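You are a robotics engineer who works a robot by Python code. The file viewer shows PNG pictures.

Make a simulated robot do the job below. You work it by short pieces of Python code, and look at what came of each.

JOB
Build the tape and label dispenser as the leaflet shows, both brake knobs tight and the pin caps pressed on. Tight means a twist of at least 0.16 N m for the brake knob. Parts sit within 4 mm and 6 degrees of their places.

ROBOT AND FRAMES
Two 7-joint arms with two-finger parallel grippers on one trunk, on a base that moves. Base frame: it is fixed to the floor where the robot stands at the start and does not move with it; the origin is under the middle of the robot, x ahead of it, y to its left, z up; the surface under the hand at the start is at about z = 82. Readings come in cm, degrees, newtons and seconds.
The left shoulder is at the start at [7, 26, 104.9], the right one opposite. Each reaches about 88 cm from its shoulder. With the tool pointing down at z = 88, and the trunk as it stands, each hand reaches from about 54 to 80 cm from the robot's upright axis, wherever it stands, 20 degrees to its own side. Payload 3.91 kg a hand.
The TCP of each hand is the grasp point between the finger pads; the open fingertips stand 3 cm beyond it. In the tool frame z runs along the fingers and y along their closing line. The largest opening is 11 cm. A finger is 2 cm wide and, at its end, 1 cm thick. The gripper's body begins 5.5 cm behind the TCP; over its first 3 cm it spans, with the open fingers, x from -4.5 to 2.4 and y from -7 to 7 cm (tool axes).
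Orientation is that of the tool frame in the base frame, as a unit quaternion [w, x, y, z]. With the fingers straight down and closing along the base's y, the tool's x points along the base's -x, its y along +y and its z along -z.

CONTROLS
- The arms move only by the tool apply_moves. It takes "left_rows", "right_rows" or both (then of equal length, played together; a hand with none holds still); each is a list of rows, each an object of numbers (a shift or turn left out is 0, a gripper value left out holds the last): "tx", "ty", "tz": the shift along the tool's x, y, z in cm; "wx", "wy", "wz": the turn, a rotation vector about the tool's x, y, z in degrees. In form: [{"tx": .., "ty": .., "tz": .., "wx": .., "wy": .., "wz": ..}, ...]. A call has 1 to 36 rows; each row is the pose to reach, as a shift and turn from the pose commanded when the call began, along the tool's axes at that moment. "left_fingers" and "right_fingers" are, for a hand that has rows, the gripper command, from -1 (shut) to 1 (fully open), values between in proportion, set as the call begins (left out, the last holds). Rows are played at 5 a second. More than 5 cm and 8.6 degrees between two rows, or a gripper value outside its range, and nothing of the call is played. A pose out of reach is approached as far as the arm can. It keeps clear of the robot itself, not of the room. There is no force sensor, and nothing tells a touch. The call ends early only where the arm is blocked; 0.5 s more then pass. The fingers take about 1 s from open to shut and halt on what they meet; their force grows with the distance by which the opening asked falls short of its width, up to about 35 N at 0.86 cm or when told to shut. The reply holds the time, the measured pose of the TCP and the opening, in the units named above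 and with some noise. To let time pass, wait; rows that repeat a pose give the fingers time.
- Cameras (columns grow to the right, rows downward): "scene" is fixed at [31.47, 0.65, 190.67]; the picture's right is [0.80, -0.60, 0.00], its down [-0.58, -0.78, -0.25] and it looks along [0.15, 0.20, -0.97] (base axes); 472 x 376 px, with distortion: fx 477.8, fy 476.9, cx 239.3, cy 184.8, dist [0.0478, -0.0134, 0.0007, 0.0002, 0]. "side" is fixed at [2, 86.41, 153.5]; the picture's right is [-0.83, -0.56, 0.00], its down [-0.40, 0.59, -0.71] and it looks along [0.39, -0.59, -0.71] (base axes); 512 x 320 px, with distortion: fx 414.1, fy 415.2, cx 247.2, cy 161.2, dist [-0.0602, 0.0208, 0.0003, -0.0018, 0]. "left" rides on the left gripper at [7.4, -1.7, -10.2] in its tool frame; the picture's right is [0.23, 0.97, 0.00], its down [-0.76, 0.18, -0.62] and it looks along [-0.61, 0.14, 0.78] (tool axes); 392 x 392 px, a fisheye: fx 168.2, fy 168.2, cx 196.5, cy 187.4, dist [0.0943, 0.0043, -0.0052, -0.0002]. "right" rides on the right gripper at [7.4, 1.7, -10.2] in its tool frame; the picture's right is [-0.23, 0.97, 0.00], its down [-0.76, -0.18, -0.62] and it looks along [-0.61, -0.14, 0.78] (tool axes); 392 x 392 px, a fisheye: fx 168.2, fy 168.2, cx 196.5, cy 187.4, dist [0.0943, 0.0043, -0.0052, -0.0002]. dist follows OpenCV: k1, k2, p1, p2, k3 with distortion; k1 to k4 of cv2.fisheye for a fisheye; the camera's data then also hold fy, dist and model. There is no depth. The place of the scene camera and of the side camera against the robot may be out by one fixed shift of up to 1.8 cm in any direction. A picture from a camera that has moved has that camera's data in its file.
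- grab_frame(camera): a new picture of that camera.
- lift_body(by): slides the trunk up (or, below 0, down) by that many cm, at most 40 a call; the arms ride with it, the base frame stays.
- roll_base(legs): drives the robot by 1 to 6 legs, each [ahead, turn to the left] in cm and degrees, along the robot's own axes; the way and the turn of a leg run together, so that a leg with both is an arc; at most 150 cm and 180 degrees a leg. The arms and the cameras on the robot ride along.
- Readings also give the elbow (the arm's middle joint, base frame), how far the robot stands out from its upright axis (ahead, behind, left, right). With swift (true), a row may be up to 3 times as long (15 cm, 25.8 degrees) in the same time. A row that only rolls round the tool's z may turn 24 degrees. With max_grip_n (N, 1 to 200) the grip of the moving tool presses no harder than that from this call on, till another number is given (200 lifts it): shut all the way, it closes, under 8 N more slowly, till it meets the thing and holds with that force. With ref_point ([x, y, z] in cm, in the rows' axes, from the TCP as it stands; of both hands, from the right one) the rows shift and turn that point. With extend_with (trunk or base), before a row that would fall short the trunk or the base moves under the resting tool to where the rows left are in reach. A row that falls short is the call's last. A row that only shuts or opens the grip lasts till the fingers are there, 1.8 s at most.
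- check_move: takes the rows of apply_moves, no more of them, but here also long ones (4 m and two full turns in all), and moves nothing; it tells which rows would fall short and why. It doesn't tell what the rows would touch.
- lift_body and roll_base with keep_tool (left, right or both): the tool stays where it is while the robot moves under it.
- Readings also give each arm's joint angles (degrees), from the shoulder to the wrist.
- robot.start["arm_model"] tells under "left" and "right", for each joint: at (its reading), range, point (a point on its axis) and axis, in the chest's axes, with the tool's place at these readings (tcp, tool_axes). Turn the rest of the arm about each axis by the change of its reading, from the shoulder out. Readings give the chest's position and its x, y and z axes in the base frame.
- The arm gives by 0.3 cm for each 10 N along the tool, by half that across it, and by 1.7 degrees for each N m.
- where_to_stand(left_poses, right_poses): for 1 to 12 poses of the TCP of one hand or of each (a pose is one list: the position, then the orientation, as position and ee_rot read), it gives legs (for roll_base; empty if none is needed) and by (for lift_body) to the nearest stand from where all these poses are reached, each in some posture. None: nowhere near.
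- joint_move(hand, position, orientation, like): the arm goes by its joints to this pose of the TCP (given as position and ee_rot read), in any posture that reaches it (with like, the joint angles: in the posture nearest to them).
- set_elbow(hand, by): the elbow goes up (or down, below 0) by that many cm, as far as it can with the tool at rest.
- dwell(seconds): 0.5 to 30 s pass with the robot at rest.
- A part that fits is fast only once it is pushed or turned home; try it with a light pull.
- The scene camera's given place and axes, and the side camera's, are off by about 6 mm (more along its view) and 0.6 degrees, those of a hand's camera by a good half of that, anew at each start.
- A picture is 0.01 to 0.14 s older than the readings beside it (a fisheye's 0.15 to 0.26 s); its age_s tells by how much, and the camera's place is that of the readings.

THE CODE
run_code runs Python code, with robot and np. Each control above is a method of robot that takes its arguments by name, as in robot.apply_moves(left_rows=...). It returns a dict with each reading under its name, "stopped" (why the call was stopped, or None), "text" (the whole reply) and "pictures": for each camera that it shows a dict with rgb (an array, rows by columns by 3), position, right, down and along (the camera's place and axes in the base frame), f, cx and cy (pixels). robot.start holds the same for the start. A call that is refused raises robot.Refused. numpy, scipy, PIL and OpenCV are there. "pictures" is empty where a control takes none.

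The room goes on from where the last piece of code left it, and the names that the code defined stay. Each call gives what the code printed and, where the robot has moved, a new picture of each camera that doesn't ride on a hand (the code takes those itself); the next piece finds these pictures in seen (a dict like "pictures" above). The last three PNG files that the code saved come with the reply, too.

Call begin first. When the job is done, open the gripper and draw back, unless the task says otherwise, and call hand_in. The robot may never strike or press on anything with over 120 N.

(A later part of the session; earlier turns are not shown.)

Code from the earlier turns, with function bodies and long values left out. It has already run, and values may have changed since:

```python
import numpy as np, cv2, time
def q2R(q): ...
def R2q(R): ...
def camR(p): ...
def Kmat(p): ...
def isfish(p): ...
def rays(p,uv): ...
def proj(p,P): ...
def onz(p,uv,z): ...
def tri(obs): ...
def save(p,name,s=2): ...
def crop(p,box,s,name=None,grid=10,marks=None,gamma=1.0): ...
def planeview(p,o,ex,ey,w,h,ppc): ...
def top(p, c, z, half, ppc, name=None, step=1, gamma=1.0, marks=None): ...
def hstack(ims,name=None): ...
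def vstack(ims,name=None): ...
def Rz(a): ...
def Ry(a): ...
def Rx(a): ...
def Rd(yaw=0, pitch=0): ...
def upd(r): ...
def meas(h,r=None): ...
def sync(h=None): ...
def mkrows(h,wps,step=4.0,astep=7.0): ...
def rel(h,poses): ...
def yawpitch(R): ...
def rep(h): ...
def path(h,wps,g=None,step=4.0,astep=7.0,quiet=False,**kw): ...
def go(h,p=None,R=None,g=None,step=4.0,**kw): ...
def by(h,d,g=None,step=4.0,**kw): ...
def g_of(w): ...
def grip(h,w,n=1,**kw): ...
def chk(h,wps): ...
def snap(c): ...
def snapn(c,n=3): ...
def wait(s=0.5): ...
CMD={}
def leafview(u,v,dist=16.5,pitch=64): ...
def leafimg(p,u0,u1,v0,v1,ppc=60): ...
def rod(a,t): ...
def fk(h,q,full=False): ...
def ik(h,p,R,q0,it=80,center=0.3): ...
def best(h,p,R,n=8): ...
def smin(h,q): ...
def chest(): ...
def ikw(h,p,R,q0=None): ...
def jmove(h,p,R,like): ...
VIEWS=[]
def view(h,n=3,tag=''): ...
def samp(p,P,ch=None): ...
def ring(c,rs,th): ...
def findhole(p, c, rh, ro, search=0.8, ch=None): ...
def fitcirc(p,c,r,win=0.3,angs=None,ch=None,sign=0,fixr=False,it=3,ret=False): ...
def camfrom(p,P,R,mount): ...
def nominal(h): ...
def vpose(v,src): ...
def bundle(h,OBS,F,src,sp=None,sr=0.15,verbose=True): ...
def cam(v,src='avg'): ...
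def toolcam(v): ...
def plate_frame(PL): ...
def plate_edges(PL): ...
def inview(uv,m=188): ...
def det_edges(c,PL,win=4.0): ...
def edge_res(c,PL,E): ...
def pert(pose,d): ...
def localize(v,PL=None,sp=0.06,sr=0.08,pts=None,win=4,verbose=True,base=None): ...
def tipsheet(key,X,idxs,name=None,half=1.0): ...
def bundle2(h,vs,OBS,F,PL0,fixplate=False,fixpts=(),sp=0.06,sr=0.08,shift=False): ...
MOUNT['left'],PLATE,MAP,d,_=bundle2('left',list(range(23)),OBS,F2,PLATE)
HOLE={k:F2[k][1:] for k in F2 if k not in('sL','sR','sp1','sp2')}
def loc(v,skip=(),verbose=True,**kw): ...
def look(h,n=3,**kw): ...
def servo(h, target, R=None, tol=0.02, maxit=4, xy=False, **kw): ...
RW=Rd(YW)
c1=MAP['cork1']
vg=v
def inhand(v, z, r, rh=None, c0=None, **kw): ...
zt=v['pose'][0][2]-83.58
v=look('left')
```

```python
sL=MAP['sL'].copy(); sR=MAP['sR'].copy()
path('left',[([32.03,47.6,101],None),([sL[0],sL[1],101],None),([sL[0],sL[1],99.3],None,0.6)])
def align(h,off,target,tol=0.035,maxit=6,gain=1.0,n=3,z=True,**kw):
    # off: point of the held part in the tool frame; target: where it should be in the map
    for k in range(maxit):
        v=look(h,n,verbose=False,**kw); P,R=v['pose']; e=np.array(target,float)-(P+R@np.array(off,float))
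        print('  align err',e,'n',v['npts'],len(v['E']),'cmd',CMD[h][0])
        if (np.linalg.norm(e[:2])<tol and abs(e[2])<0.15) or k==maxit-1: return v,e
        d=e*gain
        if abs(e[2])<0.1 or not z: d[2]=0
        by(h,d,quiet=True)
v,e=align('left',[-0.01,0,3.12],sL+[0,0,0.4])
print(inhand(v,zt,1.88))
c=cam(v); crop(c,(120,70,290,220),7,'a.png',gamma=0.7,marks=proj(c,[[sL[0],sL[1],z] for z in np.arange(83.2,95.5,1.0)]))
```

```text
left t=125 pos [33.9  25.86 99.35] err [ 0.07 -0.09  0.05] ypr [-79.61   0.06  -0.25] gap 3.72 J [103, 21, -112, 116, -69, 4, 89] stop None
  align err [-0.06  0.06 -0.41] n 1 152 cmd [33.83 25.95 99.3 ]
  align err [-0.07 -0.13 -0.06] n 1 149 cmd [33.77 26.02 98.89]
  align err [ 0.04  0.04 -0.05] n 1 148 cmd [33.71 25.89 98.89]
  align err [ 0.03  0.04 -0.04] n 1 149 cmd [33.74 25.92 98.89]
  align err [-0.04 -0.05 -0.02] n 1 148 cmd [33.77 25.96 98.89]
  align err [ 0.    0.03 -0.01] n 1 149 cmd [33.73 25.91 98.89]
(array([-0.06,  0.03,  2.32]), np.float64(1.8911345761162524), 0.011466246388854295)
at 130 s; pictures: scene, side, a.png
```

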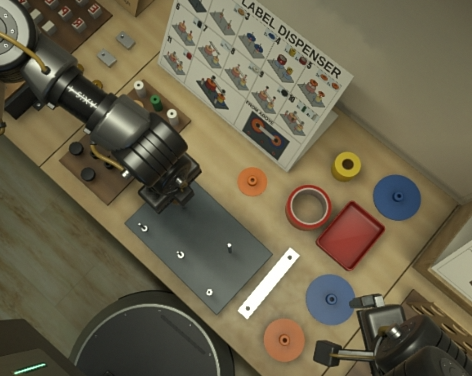

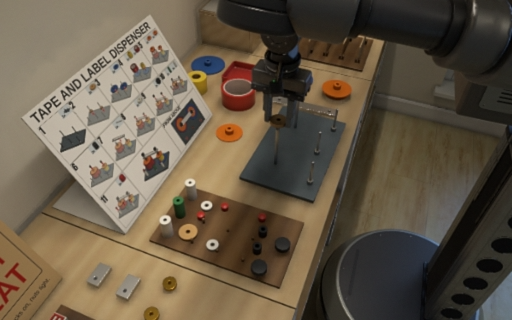

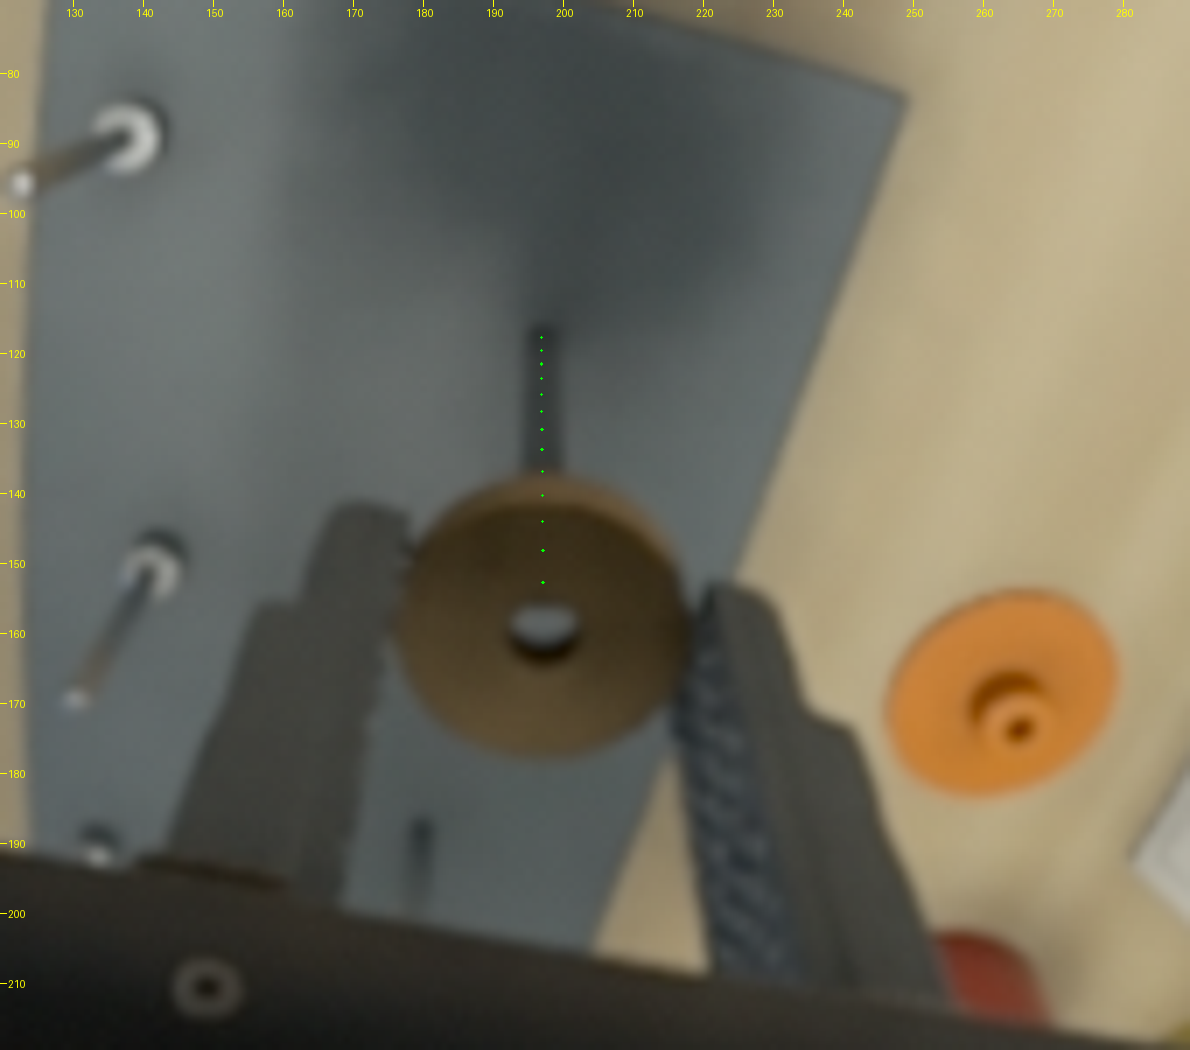

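```python
def descend(h,off,xy,dz,n,lim=0.17,corr=0.0,v0=None,nimg=2,**kw):
    v=v0 or look(h,nimg,verbose=False,**kw); b=v['pose'][0][2]-CMD[h][0][2]; d=np.zeros(2)
    for k in range(n):
        by(h,[d[0],d[1],-dz],quiet=True,step=0.5); v=look(h,nimg,verbose=False,**kw); P,R=v['pose']; Q=P+R@np.array(off,float); lag=P[2]-CMD[h][0][2]-b
        e=np.array(xy[:2])-Q[:2]; d=corr*e
        print('  z %.2f lag %.2f exy'%(Q[2],lag),e,'ypr',yawpitch(R),'gap',v['gap'],'n',v['npts'],len(v['E']),'chest',v['chest'][0])
        if lag>lim: print('  contact'); return v,False
    return v,True
v,ok=descend('left',[-0.03,0.01,3.12],sL,0.2,8,v0=v)
c=cam(v); crop(c,(120,70,290,220),7,'a.png',gamma=0.7)
```

```text
z 95.58 lag -0.03 exy [0.03 0.13] ypr [-79.45   0.04  -0.18] gap 3.72 n 1 146 chest [ -6.18   0.08 126.97]
  z 95.35 lag -0.06 exy [0.01 0.13] ypr [-79.46   0.01  -0.14] gap 3.72 n 1 146 chest [ -6.18   0.08 126.97]
  z 95.25 lag 0.04 exy [-0.01  0.12] ypr [-79.44   0.02  -0.14] gap 3.72 n 1 146 chest [ -6.18   0.08 126.97]
  z 95.02 lag 0.01 exy [0.05 0.07] ypr [-79.48   0.02  -0.13] gap 3.72 n 1 144 chest [ -6.18   0.09 126.94]
  z 94.81 lag -0.00 exy [0.04 0.08] ypr [-79.46   0.01  -0.13] gap 3.72 n 1 142 chest [ -6.18   0.07 126.94]
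  z 94.59 lag -0.02 exy [0.03 0.1 ] ypr [-79.46   0.    -0.1 ] gap 3.72 n 1 141 chest [ -6.16   0.09 126.94]
  z 94.39 lag -0.02 exy [0.03 0.11] ypr [-79.45  -0.06  -0.06] gap 3.72 n 1 139 chest [ -6.16   0.11 126.94]
  z 94.14 lag -0.07 exy [0.03 0.11] ypr [-79.43  -0.06  -0.08] gap 3.72 n 1 140 chest [ -6.15   0.1  126.94]
at 138 s; pictures: scene, side, a.png
```

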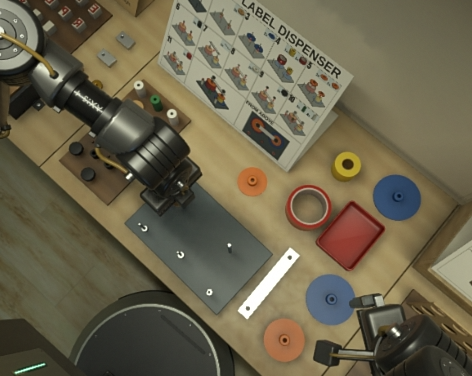

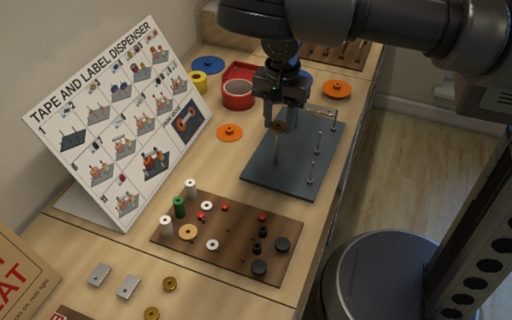

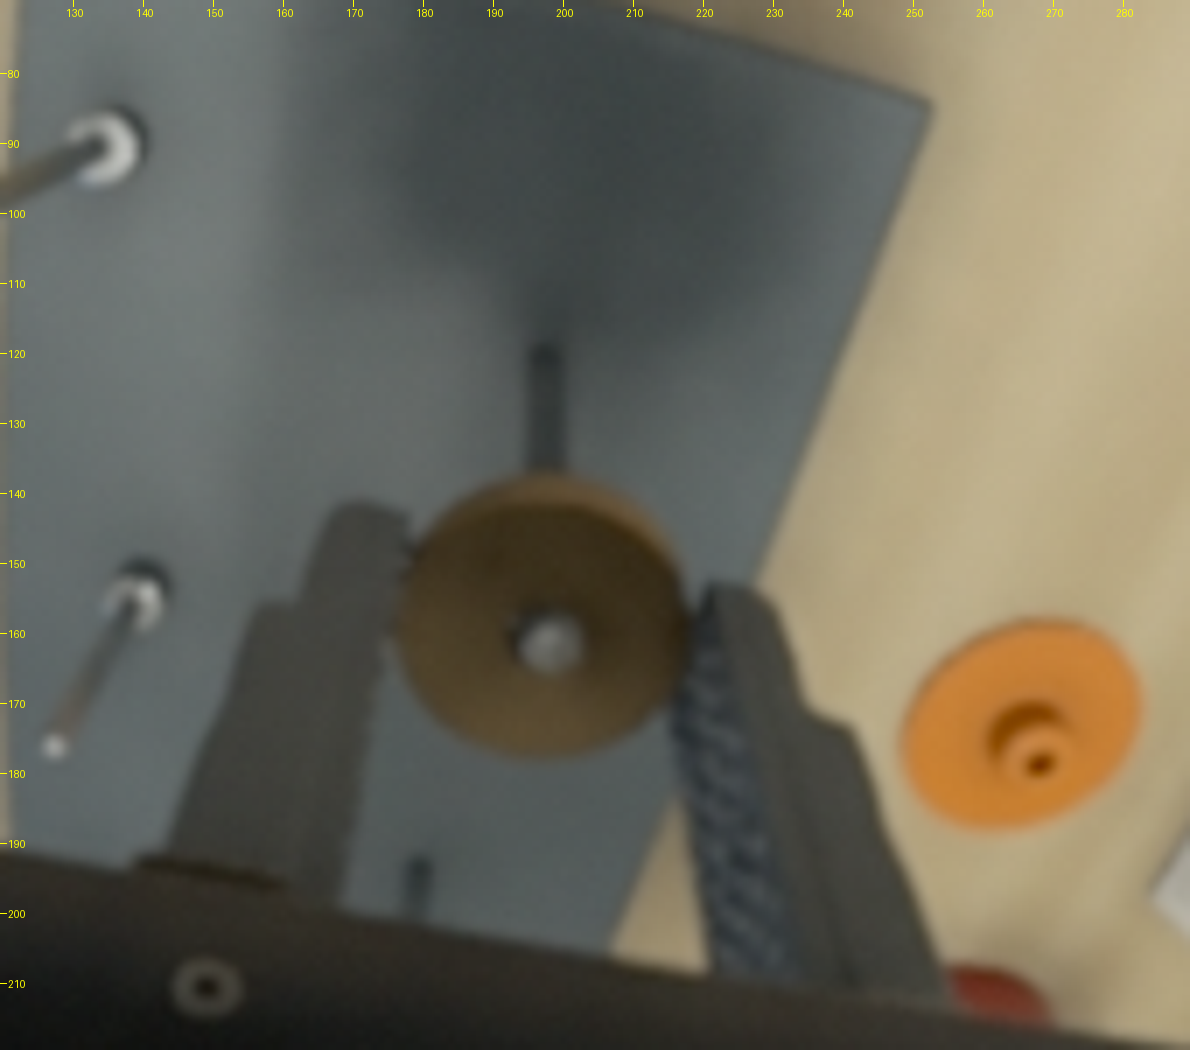

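```python
by('left',[0.02,0.06,0],quiet=True)
v,ok=descend('left',[-0.03,0.01,3.12],sL,0.75,9,lim=0.25,corr=0.5)
print(v['pose'][0])
c=cam(v); crop(c,(120,70,290,220),5,'a.png',gamma=0.7)
```

```text
z 93.68 lag 0.30 exy [0.02 0.08] ypr [-79.49   0.06  -0.14] gap 3.71 n 1 136 chest [ -5.96   0.03 126.85]
  contact
[33.8  25.91 96.8 ]
at 140 s; pictures: scene, side, a.png
```

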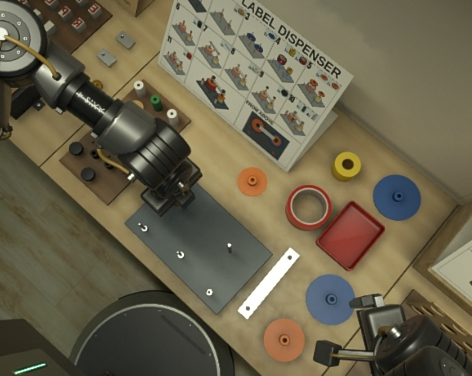

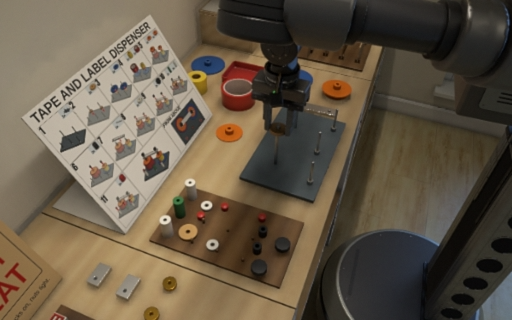

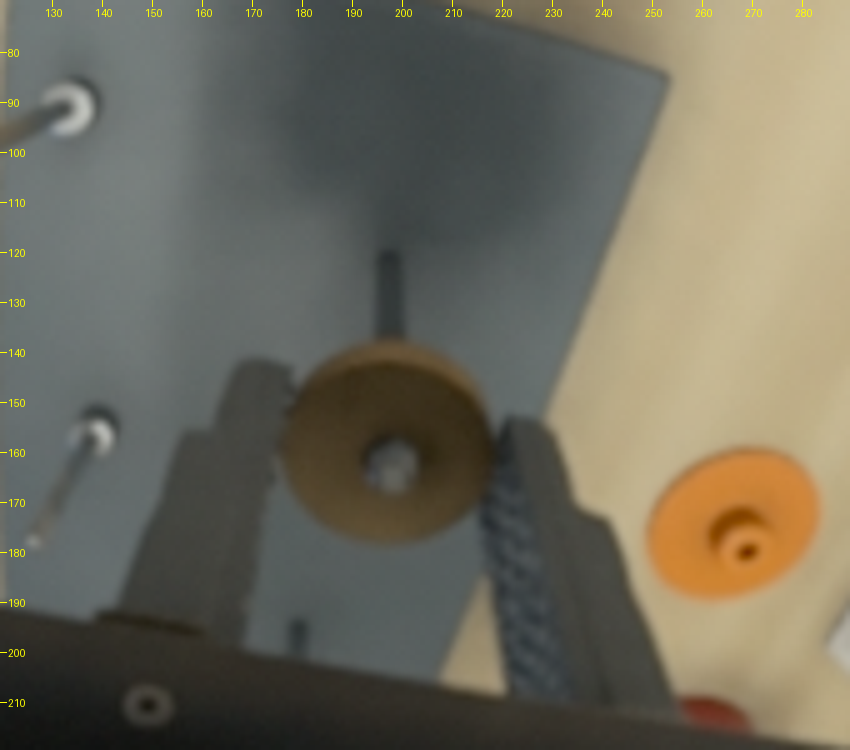

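```python
v=look('left'); print(inhand(v,zt,1.88))
by('left',[0.02,0.09,0.3],quiet=True); v=look('left')
v,ok=descend('left',[-0.03,0.01,3.12],sL,0.25,5,lim=0.25,corr=0.6,v0=v)
print(inhand(v,zt,1.88))
crop(cam(VIEWS[11]),(170,150,215,205),14,'b.png',gamma=0.6,marks=proj(cam(VIEWS[11]),[[sL[0],sL[1],z] for z in np.arange(92.4,95.5,0.5)]))
c=cam(v); crop(c,(120,70,290,220),5,'a.png',gamma=0.7)
```

```text
pts 1 loc n [39, 54, 42, 0] med|r| 0.05 d [ 0.01 -0.03 -0.02  0.03  0.01  0.08] tcp [33.78 25.91 96.48] true-cmd [ 0.03 -0.05 -0.06]
(array([-0.1 ,  0.05,  2.32]), np.float64(1.8943021652451482), 0.01422566579663842)
pts 1 loc n [40, 54, 42, 0] med|r| 0.06 d [-0.01 -0.05  0.01  0.01  0.02  0.08] tcp [33.78 25.94 96.81] true-cmd [ 0.02 -0.11 -0.03]
  z 93.47 lag 0.03 exy [0.04 0.03] ypr [-79.46   0.03  -0.17] gap 3.71 n 1 134 chest [ -6.     0.01 126.87]
  z 93.24 lag 0.05 exy [0.02 0.04] ypr [-79.49   0.03  -0.18] gap 3.71 n 1 132 chest [ -5.99   0.01 126.87]
  z 93.04 lag 0.10 exy [0.02 0.01] ypr [-79.47   0.04  -0.15] gap 3.71 n 1 133 chest [ -5.99   0.   126.87]
  z 92.82 lag 0.13 exy [0.01 0.01] ypr [-79.48   0.04  -0.15] gap 3.71 n 1 131 chest [ -6.     0.   126.87]
  z 92.51 lag 0.07 exy [0.02 0.01] ypr [-79.48   0.03  -0.15] gap 3.71 n 1 131 chest [ -5.99   0.   126.87]
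(array([-0.1 ,  0.05,  2.32]), np.float64(1.89200738553689), 0.013514938956184275)
at 147 s; pictures: scene, side, b.png, a.png
```

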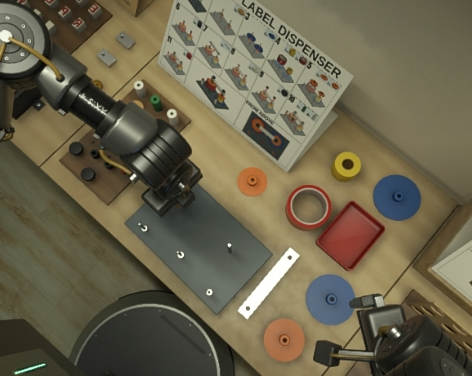

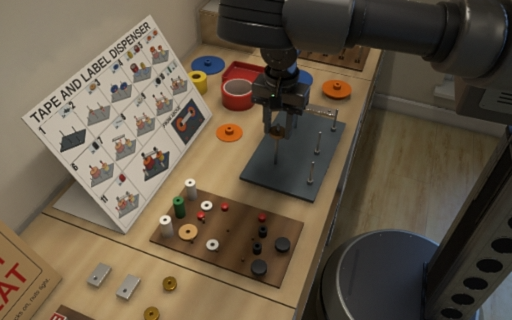

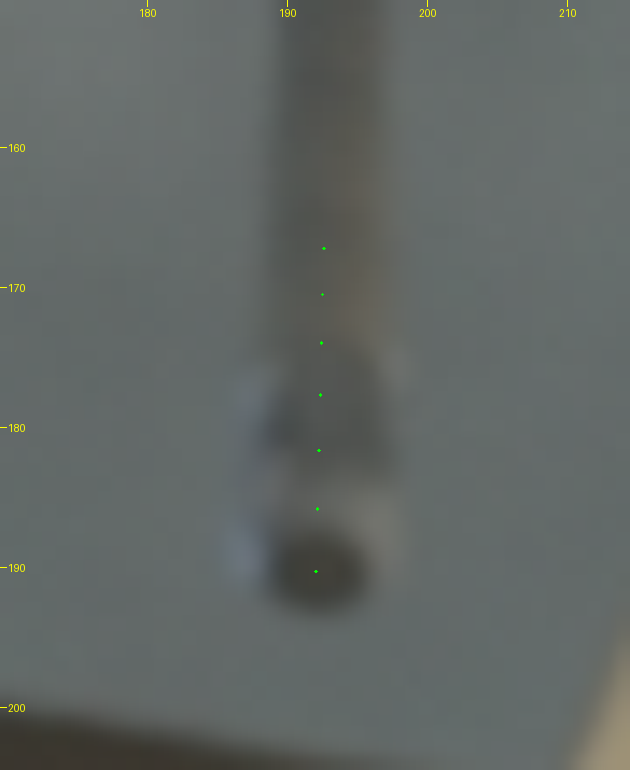

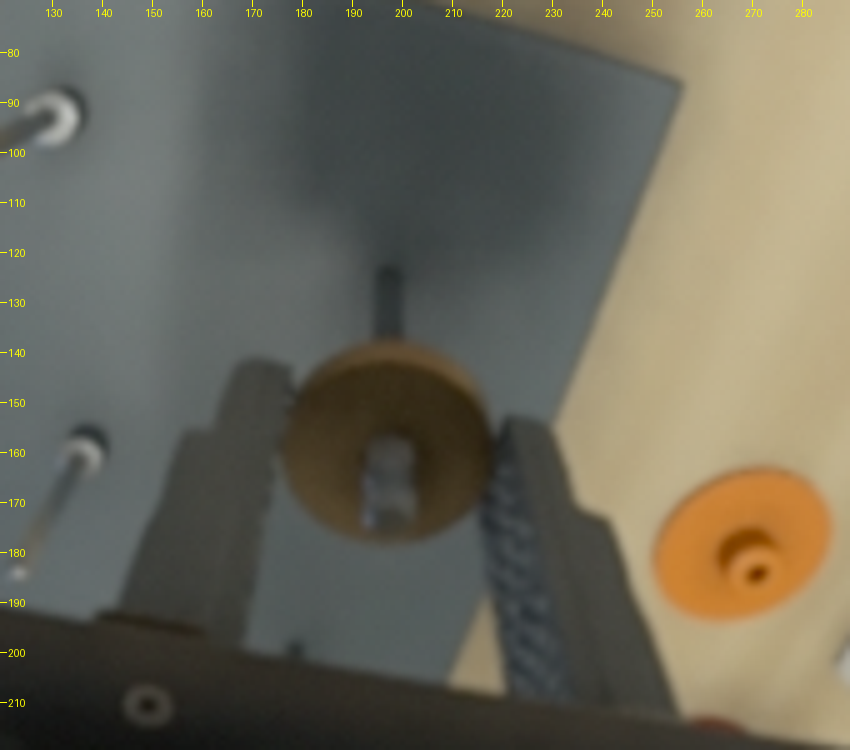

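```python
v,ok=descend('left',[-0.06,0.03,3.12],sL,0.5,10,lim=0.4,corr=0.5,v0=v)
print(v['pose'][0],inhand(v,zt,1.88))
if ok:
    grip('left',5.5); wait(0.5); v=look('left')
c=cam(v); crop(c,(100,60,300,220),6,'a.png',gamma=0.7); print(fitcirc(c,[sL[0],sL[1],84.0],1.9))
```

```text
z 92.06 lag 0.05 exy [0.01 0.04] ypr [-79.49   0.11  -0.1 ] gap 3.71 n 1 128 chest [ -5.97  -0.02 126.87]
  z 91.62 lag 0.11 exy [-0.06  0.02] ypr [-79.49   0.13  -0.17] gap 3.71 n 1 125 chest [ -6.02  -0.02 126.86]
  z 91.10 lag 0.09 exy [-0.02  0.02] ypr [-79.46   0.16  -0.02] gap 3.71 n 1 122 chest [ -5.99  -0.02 126.86]
  z 90.61 lag 0.10 exy [0.01 0.04] ypr [-79.47   0.1   -0.11] gap 3.71 n 1 120 chest [ -5.98  -0.01 126.86]
  z 90.10 lag 0.09 exy [-0.01  0.02] ypr [-79.54   0.14  -0.1 ] gap 3.71 n 1 118 chest [ -6.    -0.03 126.86]
  z 89.42 lag -0.09 exy [-0.01  0.03] ypr [-79.48   0.08  -0.12] gap 3.71 n 1 114 chest [ -5.98  -0.01 126.86]
  z 89.05 lag 0.04 exy [-0.01  0.03] ypr [-79.51   0.13  -0.16] gap 3.71 n 1 112 chest [ -5.99  -0.03 126.86]
  z 88.49 lag -0.02 exy [-0.01  0.03] ypr [-79.49   0.13  -0.15] gap 3.71 n 1 110 chest [ -5.99  -0.03 126.86]
  z 88.03 lag 0.02 exy [0.01 0.04] ypr [-79.49   0.15   0.01] gap 3.71 n 1 108 chest [ -6.01  -0.07 126.93]
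  z 87.61 lag 0.10 exy [-0.01  0.03] ypr [-79.52   0.1   -0.1 ] gap 3.71 n 1 107 chest [ -6.04  -0.07 126.93]
[33.8  25.99 90.73] (array([-0.11,  0.06,  2.32]), np.float64(1.9039593988374082), 0.014052151145546699)
left t=160 pos [33.86 26.31 90.62] err [0.09 0.07 0.03] ypr [-79.45   0.06  -0.25] gap 5.55 J [93, 20, -117, 110, -64, -6, 84] stop None
pts 1 loc n [27, 40, 42, 0] med|r| 0.05 d [-0.03 -0.07  0.   -0.01  0.03  0.  ] tcp [33.76 26.19 90.67] true-cmd [-0.01 -0.05  0.08]
(array([33.9 , 25.92, 84.  ]), np.float64(1.90918723113237), 0.009883063315239693)
at 161 s; pictures: scene, side, a.png
```

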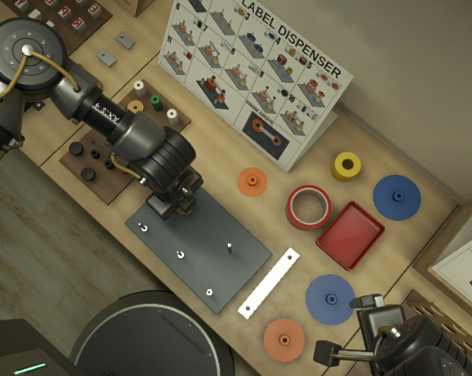

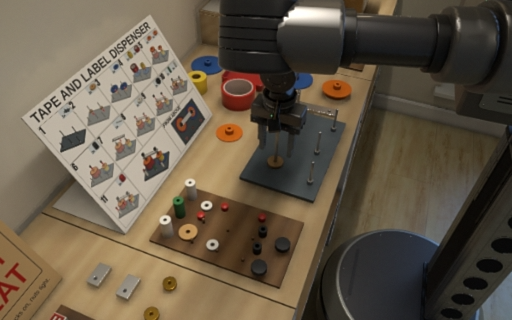

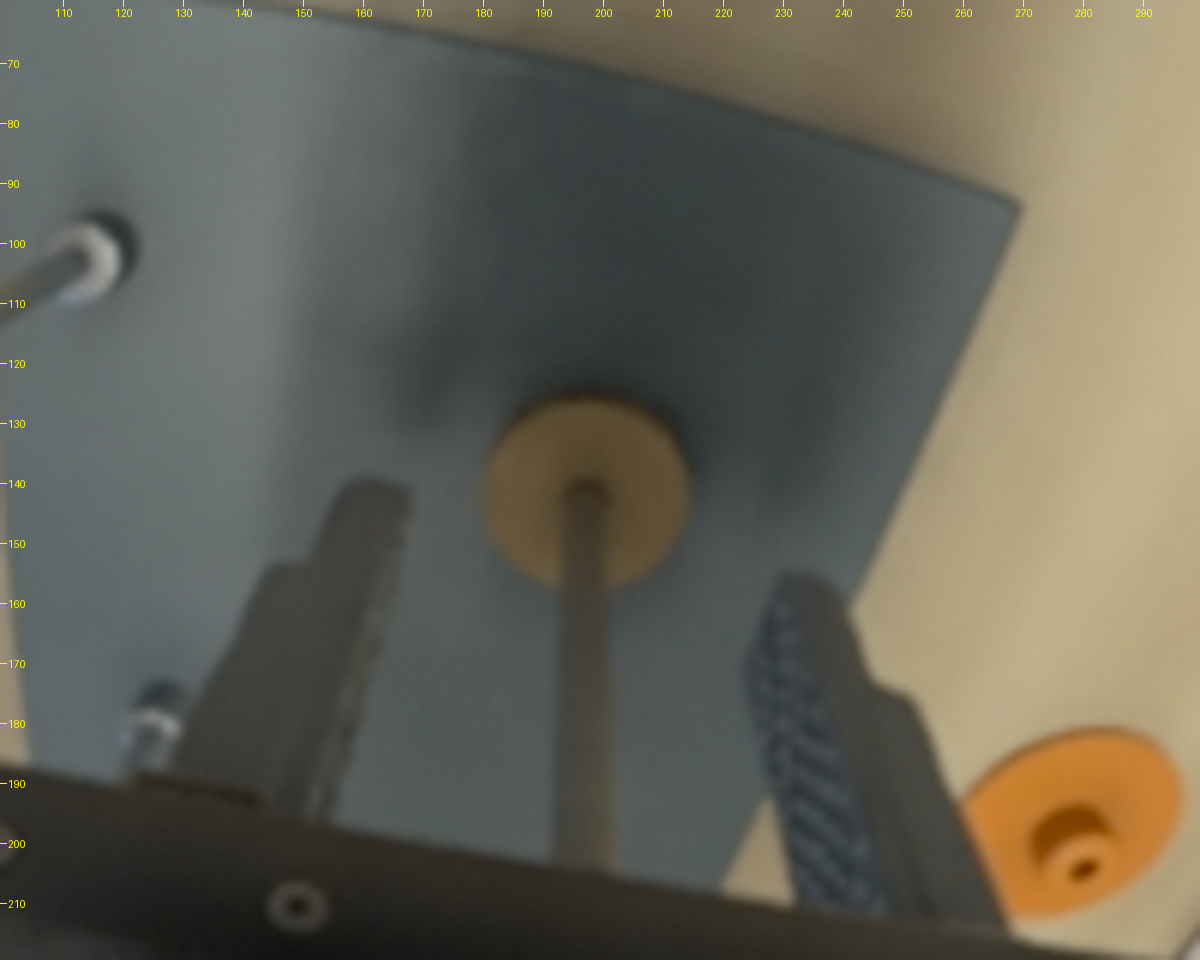

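```python
tc=toolcam(v); a=planeview(tc,[1,-6,-4],[0,1,0],[0,0,1],12,8,70); save((255*(a/255)**0.6),'f.png',1)
c2=MAP['cork2']; R2=Rd(12)
path('left',[([33.8,26.1,101],None),([36,45,100],Rd(-20)),([c2[0],c2[1],96],R2),([c2[0],c2[1],92],R2,1.5)],g=g_of(4.6)); wait(1)
v=look('left'); c=cam(v); print(fitcirc(c,c2,1.9),findhole(c,c2,.43,1.2,.4))
def fingers(c,yaw,gap,th=1.1,w=1.0):
    e=Rz(yaw)@[0,1,0]; f=Rz(yaw)@[1,0,0]; c=np.r_[c[:2],0]
    return [(*(c+s*e*(gap/2+a)+f*b)[:2],0) for s in(1,-1) for a in(0,th) for b in(-w,w)]
top(c,(37,51),82.8,8,60,'a.png',gamma=0.7,marks=fingers(c2,12,4.6))
```

```text
left t=166 pos [38.46 52.97 91.93] err [ 0.19  0.23 -0.07] ypr [12.17 -0.26 -0.32] gap 4.63 J [94, 42, -116, 81, -67, 7, 126] stop None
pts 3 loc n [6, 0, 0, 0] med|r| 0.01 d [ 0.05  0.01  0.01 -0.02 -0.01  0.05] tcp [38.37 52.88 92.05] true-cmd [0.11 0.14 0.05]
(array([38.24, 52.72, 83.57]), np.float64(1.8875547753866473), 0.014435090257992167) (array([38.35, 52.74, 83.57]), 0.6132395267486572)
at 167 s; pictures: scene, side, f.png, a.png
```

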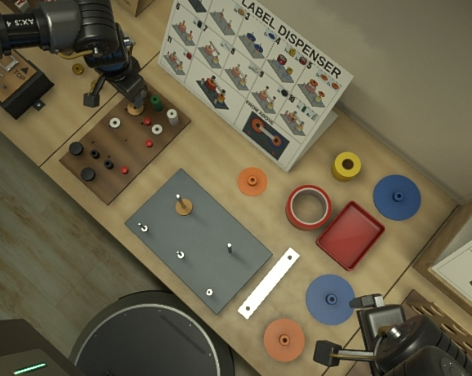

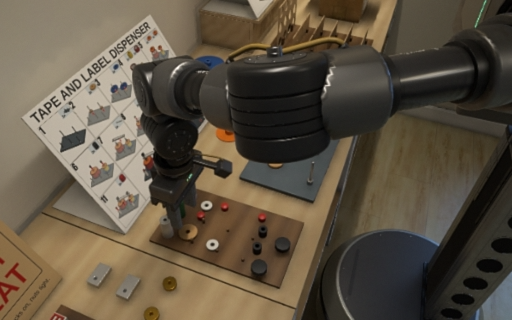

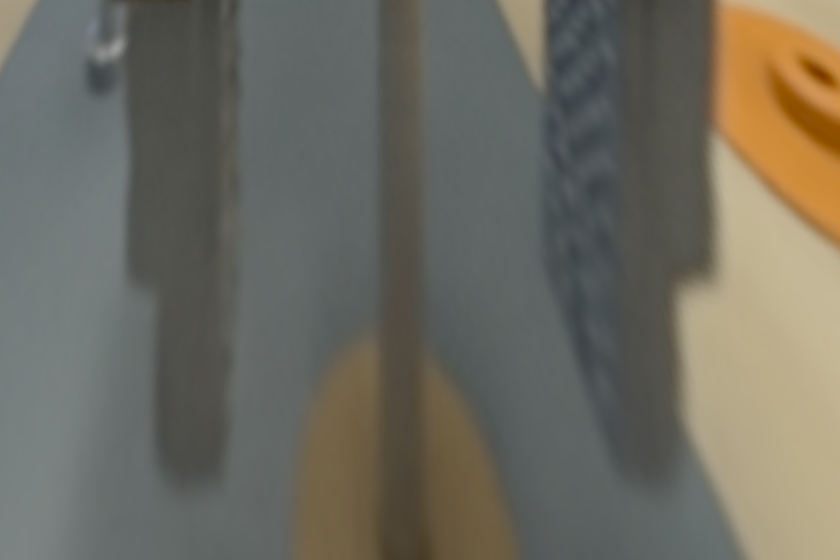

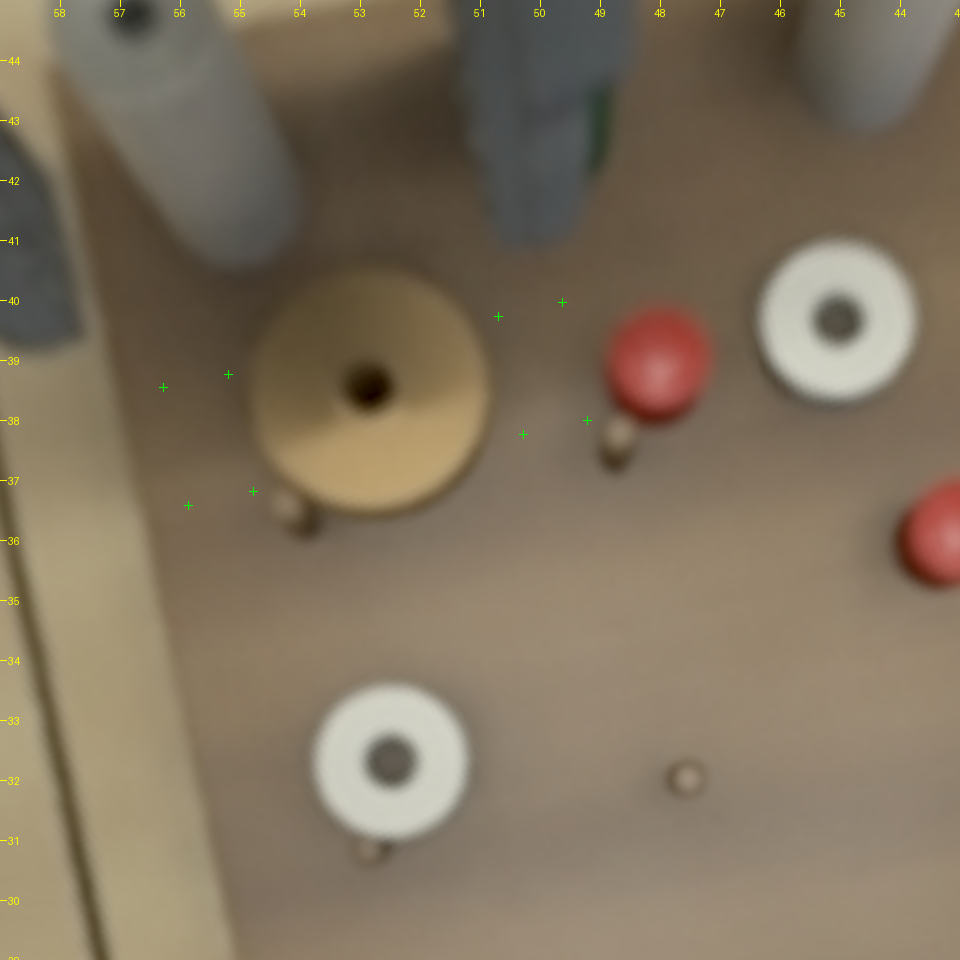

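```python
def lower(h,xy,zs,off=(0,0,0),gain=0.8,**kw):
    # stepwise descent; at each step correct xy and z from the visual pose
    v=look(h,2,verbose=False,**kw)
    for z in zs:
        P,R=v['pose']; e=np.array(xy[:2])-(P+R@np.array(off,float))[:2]
        by(h,[gain*e[0],gain*e[1],z-P[2]],quiet=True,step=0.7); wait(0.5); v=look(h,2,verbose=False,**kw); P,R=v['pose']
        print('  z %.2f (want %.2f) exy'%(P[2],z),np.array(xy[:2])-(P+R@np.array(off,float))[:2],'true-cmd',P-CMD[h][0],'ypr',yawpitch(R),'n',v['npts'],len(v['E']))
    return v
c2=np.array([38.26,52.73,83.57])
v=lower('left',c2,[88.5,87.2,86.4,85.92])
hstack([crop(v,(120,90,280,220),6,gamma=0.7)],'a.png')
```

```text
z 88.44 (want 88.50) exy [0.02 0.1 ] true-cmd [ 0.07  0.01 -0.02] ypr [12.09 -0.08 -0.18] n 2 0
  z 87.29 (want 87.20) exy [-0.    0.08] true-cmd [ 0.07 -0.05  0.07] ypr [12.14 -0.04 -0.2 ] n 2 0
  z 86.22 (want 86.40) exy [-0.04  0.05] true-cmd [ 0.12 -0.08 -0.1 ] ypr [12.09 -0.05 -0.18] n 2 0
  z 86.01 (want 85.92) exy [ 0.02 -0.02] true-cmd [ 0.08 -0.05 -0.01] ypr [12.09 -0.05 -0.2 ] n 2 0
at 175 s; pictures: scene, side, a.png
```

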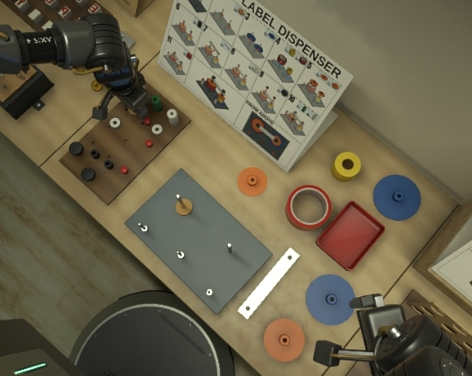

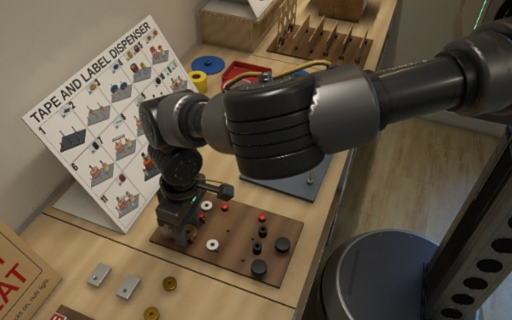

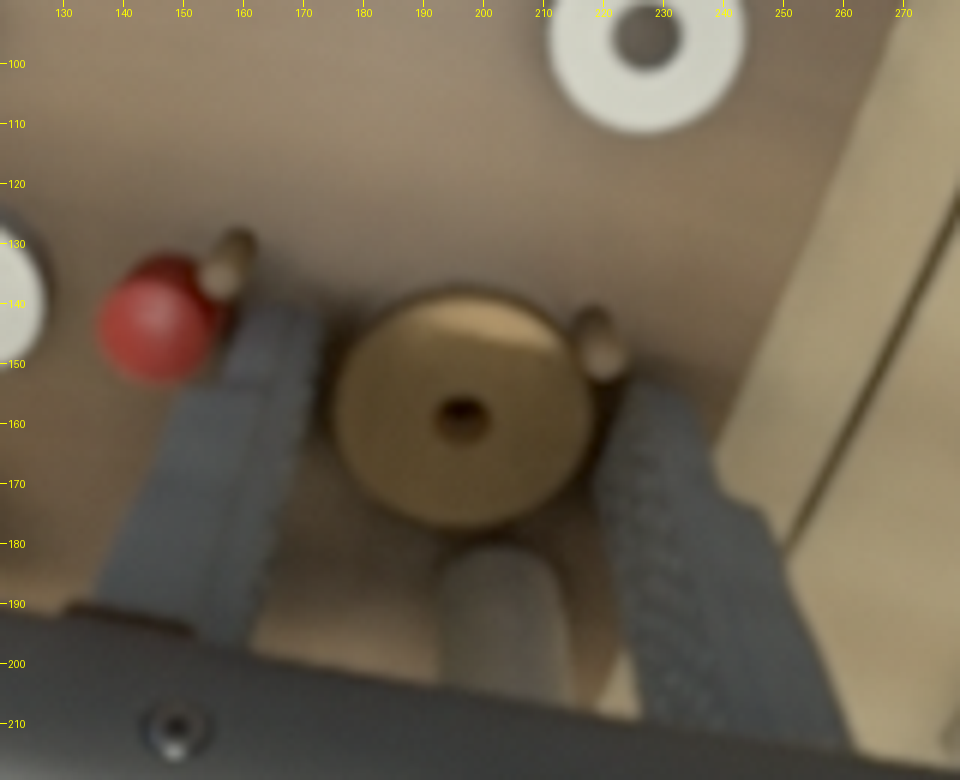

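```python
del HOLE['cork2']
by('left',[0,0,-0.08],quiet=True)
grip('left',0,max_grip_n=12); v=look('left'); vg=v
zt=v['pose'][0][2]-83.57; print('zt',zt,inhand(v,zt,1.88),findhole(toolcam(v),[0,0,zt],.43,1.2,0.4))
by('left',[-0.0,0,2],step=0.5); v=look('left'); print(inhand(v,zt,1.88))
p0=CMD['left'][0]
path('left',[([p0[0],p0[1],101],None,3),([36,35,102],Rd(-50)),([sR[0],sR[1],102],RW),([sR[0],sR[1],99.8],None,0.6)]); wait(1)
v=look('left'); ih=inhand(v,zt,1.88); print(ih,inhand(v,zt,0.45,win=0.15))
hstack([crop(vg,(140,100,260,210),6,gamma=0.7),crop(v,(140,100,260,210),6,gamma=0.7,marks=proj(cam(v),[[sR[0],sR[1],z] for z in np.arange(83.2,95.5,1.0)]))],'a.png')
```

```text
left t=177 pos [38.23 52.79 86.09] err [ 0.08 -0.01  0.15] ypr [12.06 -0.15 -0.33] gap 3.69 J [87, 40, -117, 76, -61, 5, 124] stop None
pts 2 loc n [0, 0, 0, 0] med|r| -1.00 d [ 0.11 -0.01  0.04 -0.01 -0.01  0.02] tcp [38.3  52.79 86.03] true-cmd [ 0.15 -0.01  0.09]
zt 2.46229536601642 (array([-0.03,  0.03,  2.46]), np.float64(1.92458173123678), 0.011995057384714958) (array([-0.03,  0.02,  2.46]), 0.8945560455322266)
left t=179 pos [38.19 52.73 88.15] err [ 0.04 -0.07  0.21] ypr [12.06 -0.15 -0.33] gap 3.69 J [90, 41, -119, 79, -62, 6, 126] stop None
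pts 2 loc n [0, 0, 0, 0] med|r| -1.00 d [ 0.09 -0.09  0.   -0.02 -0.02  0.03] tcp [38.28 52.72 88.03] true-cmd [ 0.13 -0.08  0.09]
(array([-0.01,  0.04,  2.46]), np.float64(1.9264136247490822), 0.018863897603189628)
left t=184 pos [36.57 11.85 99.86] err [0.17 0.02 0.06] ypr [-79.54  -0.16   0.01] gap 3.69 J [104, -1, -111, 104, -66, 9, 100] stop None
pts 1 loc n [57, 47, 0, 18] med|r| 0.04 d [-0.03 -0.02  0.05  0.01  0.02  0.07] tcp [36.52 11.84 99.87] true-cmd [0.11 0.01 0.07]
(array([-0.03,  0.04,  2.46]), np.float64(1.8782752146971091), 0.009895038476505968) (array([-0.02,  0.02,  2.46]), np.float64(0.44702598514165665), 0.012871625237503848)
at 186 s; pictures: scene, side, a.png
```

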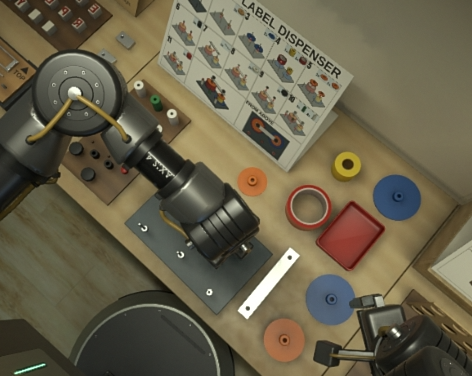

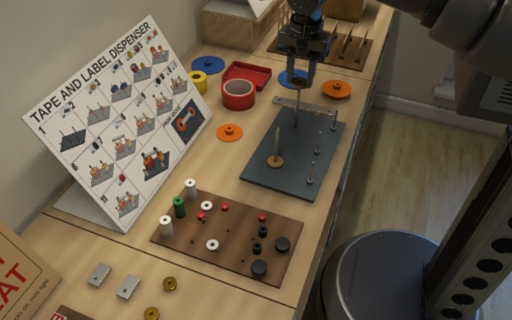

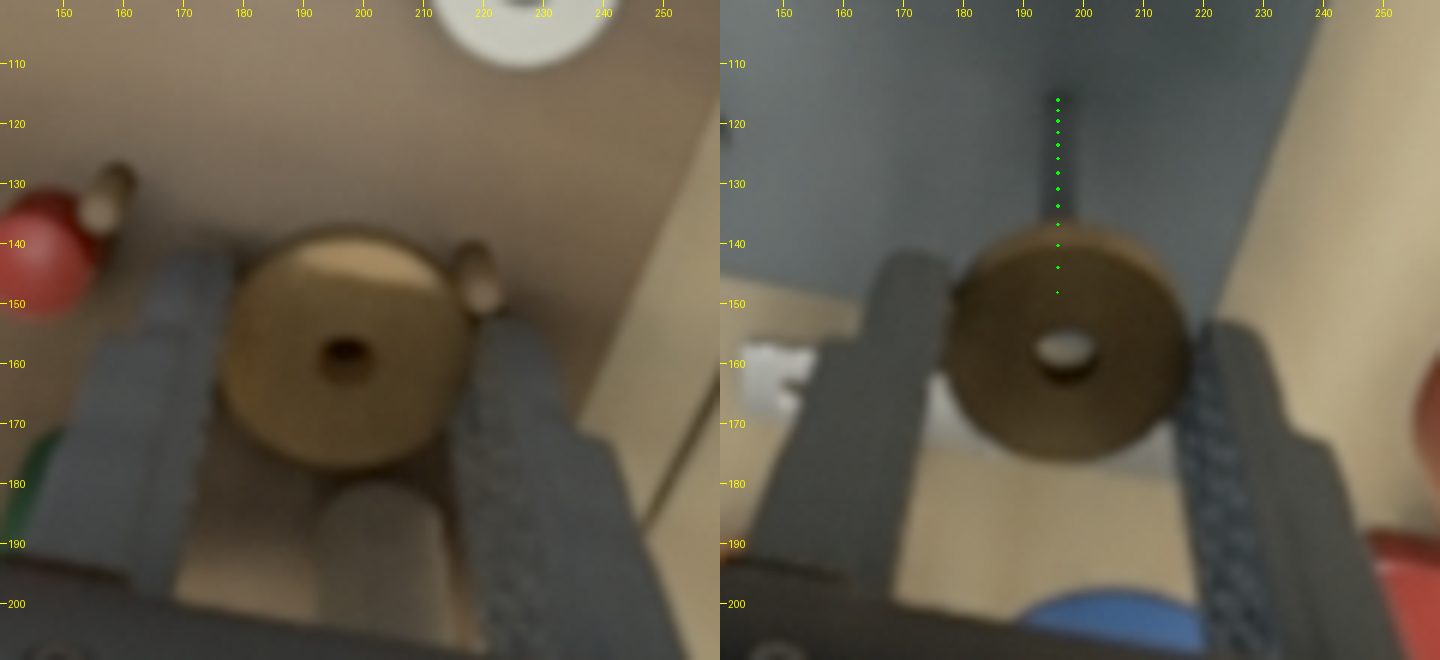

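```python
def thread(h,off,S,start,depth,step=0.18,lim=0.2,gain=0.7,maxcorr=0.12,nimg=2,**kw):
    # off: bottom centre of the part's hole in the tool frame; S: tip. Goes from `start` above the tip to `depth` below it.
    off=np.array(off,float)
    def state():
        v=look(h,nimg,verbose=False,**kw); P,R=v['pose']; Q=P+R@off; return v,Q,S[:2]-Q[:2]
    v,Q,e=state()
    if Q[2]-S[2]>start+0.1:
        by(h,[e[0],e[1],S[2]+start-Q[2]],quiet=True,step=0.4); wait(0.7); v,Q,e=state()
    bs=[]; acc=np.zeros(2); tries=0
    while True:
        hh=Q[2]-S[2]; b=v['pose'][0][2]-CMD[h][0][2]; lag=b-np.median(bs[:6]) if bs else 0; bs.append(b)
        print('  h %.2f lag %.2f exy'%(hh,lag),e,'ypr',yawpitch(v['pose'][1]),'gap',v['gap'],'n',v['npts'],len(v['E']))
        if lag>lim:
            wait(1); v,Q,e=state(); lag=v['pose'][0][2]-CMD[h][0][2]-np.median(bs[:6])
            if lag>lim: print('  contact, lag %.2f'%lag); return v,False
            continue
        if hh<-depth+0.05: return v,True
        d=gain*e; dz=min(step,hh+depth)
        if 0.05<hh<0.35 and np.linalg.norm(e)>0.06 and tries<5: dz=0.0; tries+=1
        if hh<-0.1:
            d=0.4*e; a2=acc+d; n_=np.linalg.norm(a2)
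            if n_>maxcorr: a2*=maxcorr/n_
            d=a2-acc; acc=a2
        by(h,[d[0],d[1],-dz],quiet=True,step=0.4); v,Q,e=state()
off=[-0.03,0.03,zt+0.8]
v,ok=thread('left',off,sR,0.8,1.4)
print(inhand(v,zt,1.88)); crop(v,(140,100,260,210),6,'a.png',gamma=0.7)
```

```text
h 0.72 lag 0.00 exy [ 0.07 -0.05] ypr [-79.46  -0.08  -0.01] gap 3.69 n 1 119
  h 0.58 lag 0.04 exy [0.08 0.04] ypr [-79.45  -0.1   -0.02] gap 3.69 n 1 120
  h 0.34 lag -0.04 exy [0.04 0.07] ypr [-79.45  -0.1   -0.03] gap 3.69 n 1 118
  h 0.33 lag -0.03 exy [-0.04 -0.01] ypr [-79.43  -0.11  -0.03] gap 3.69 n 1 119
  h 0.16 lag -0.01 exy [0.05 0.03] ypr [-79.45  -0.1   -0.02] gap 3.69 n 1 118
  h 0.14 lag -0.02 exy [-0.02 -0.03] ypr [-79.43  -0.11  -0.  ] gap 3.69 n 1 117
  h -0.07 lag -0.05 exy [-0.04 -0.03] ypr [-79.45  -0.09   0.  ] gap 3.69 n 1 115
  h -0.19 lag 0.01 exy [0.   0.06] ypr [-79.44  -0.09   0.  ] gap 3.69 n 1 116
  h -0.31 lag 0.07 exy [0.05 0.03] ypr [-79.46  -0.1   -0.01] gap 3.69 n 1 115
  h -0.46 lag 0.10 exy [0.02 0.02] ypr [-79.44  -0.09  -0.03] gap 3.69 n 1 114
  h -0.60 lag 0.14 exy [0.03 0.02] ypr [-79.46  -0.09   0.03] gap 3.69 n 1 116
  h -0.93 lag -0.01 exy [0.05 0.07] ypr [-79.44  -0.11   0.01] gap 3.69 n 1 114
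  h -1.08 lag 0.02 exy [-0.03  0.01] ypr [-79.44  -0.09  -0.02] gap 3.69 n 1 112
  h -1.22 lag 0.06 exy [0.01 0.  ] ypr [-79.45  -0.09   0.02] gap 3.69 n 1 112
  h -1.47 lag -0.01 exy [0.01 0.02] ypr [-79.44  -0.09   0.01] gap 3.69 n 1 112
(array([-0.03,  0.03,  2.46]), np.float64(1.8753593637447246), 0.013257126840788724)
at 203 s; pictures: scene, side, a.png
```

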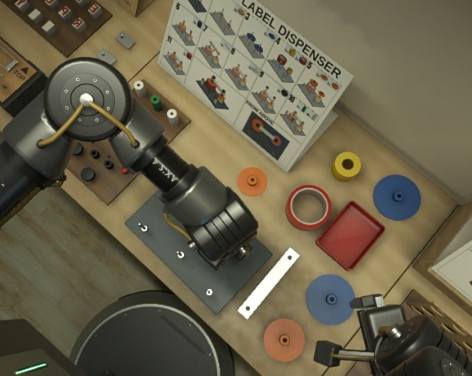

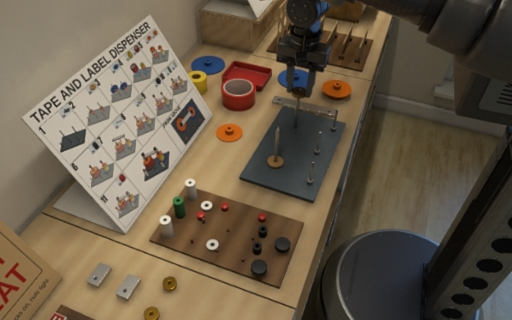

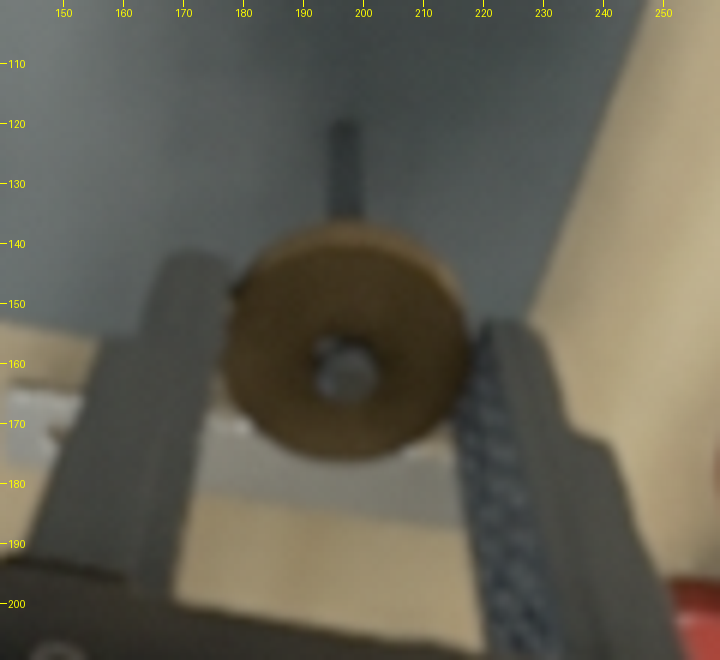

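```python
def slide(h,ztcp,step=0.6,lim=0.4,off=None,S=None,**kw):
    v=look(h,1,verbose=False,**kw); b=v['pose'][0][2]-CMD[h][0][2]; acc=np.zeros(2)
    while v['pose'][0][2]>ztcp+0.08:
        d=np.zeros(2)
        if S is not None:
            P,R=v['pose']; e=S[:2]-(P+R@np.array(off))[:2]; d=0.4*e*(np.linalg.norm(e)>0.04); a2=acc+d; n_=np.linalg.norm(a2); a2*=min(1,0.12/(n_+1e-9)); d=a2-acc; acc=a2
        by(h,[d[0],d[1],-min(step,v['pose'][0][2]-ztcp)],quiet=True,step=0.3); v=look(h,1,verbose=False,**kw); lag=v['pose'][0][2]-CMD[h][0][2]-b
        if lag>lim:
            wait(1); v=look(h,1,verbose=False,**kw); lag=v['pose'][0][2]-CMD[h][0][2]-b
        print('  tcp',v['pose'][0],'lag %.2f'%lag,'gap',v['gap'])
        if lag>lim: print('  contact'); return v,False
    return v,True
v,ok=slide('left',90.6,off=off,S=sR)
if ok:
    grip('left',5.5); wait(0.5); v=look('left'); print(fitcirc(cam(v),[sR[0],sR[1],84.0],1.9))
    crop(v,(100,60,300,220),5,'a.png',gamma=0.7)
    by('left',[0,0,11],step=2.5)
```

```text
tcp [36.38 11.87 96.67] lag 0.06 gap 3.68
  tcp [36.39 11.85 96.14] lag 0.13 gap 3.68
  tcp [36.41 11.87 95.51] lag 0.10 gap 3.68
  tcp [36.41 11.86 94.94] lag 0.13 gap 3.68
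  tcp [36.43 11.87 94.28] lag 0.07 gap 3.68
  tcp [36.39 11.87 93.7 ] lag 0.09 gap 3.68
  tcp [36.38 11.86 93.1 ] lag 0.09 gap 3.68
  tcp [36.39 11.88 92.46] lag 0.05 gap 3.68
  tcp [36.4  11.88 91.92] lag 0.11 gap 3.68
  tcp [36.38 11.87 91.32] lag 0.11 gap 3.68
  tcp [36.39 11.92 90.62] lag 0.01 gap 3.67
left t=219 pos [36.44 11.97 90.56] err [ 0.07  0.06 -0.09] ypr [-79.54  -0.23   0.1 ] gap 5.44 J [95, -4, -119, 99, -61, 1, 97] stop None
pts 1 loc n [38, 37, 0, 28] med|r| 0.06 d [-0.   -0.04 -0.01 -0.01 -0.    0.07] tcp [36.4  11.92 90.61] true-cmd [ 0.04  0.01 -0.04]
(array([36.48, 11.79, 84.  ]), np.float64(1.9105342131091774), 0.009143069422684724)
left t=222 pos [ 36.54  11.87 101.65] err [ 0.17 -0.04  0.  ] ypr [-79.54  -0.23   0.1 ] gap 5.44 J [107, -1, -110, 105, -67, 11, 100] stop None
at 222 s; pictures: scene, side, a.png
```

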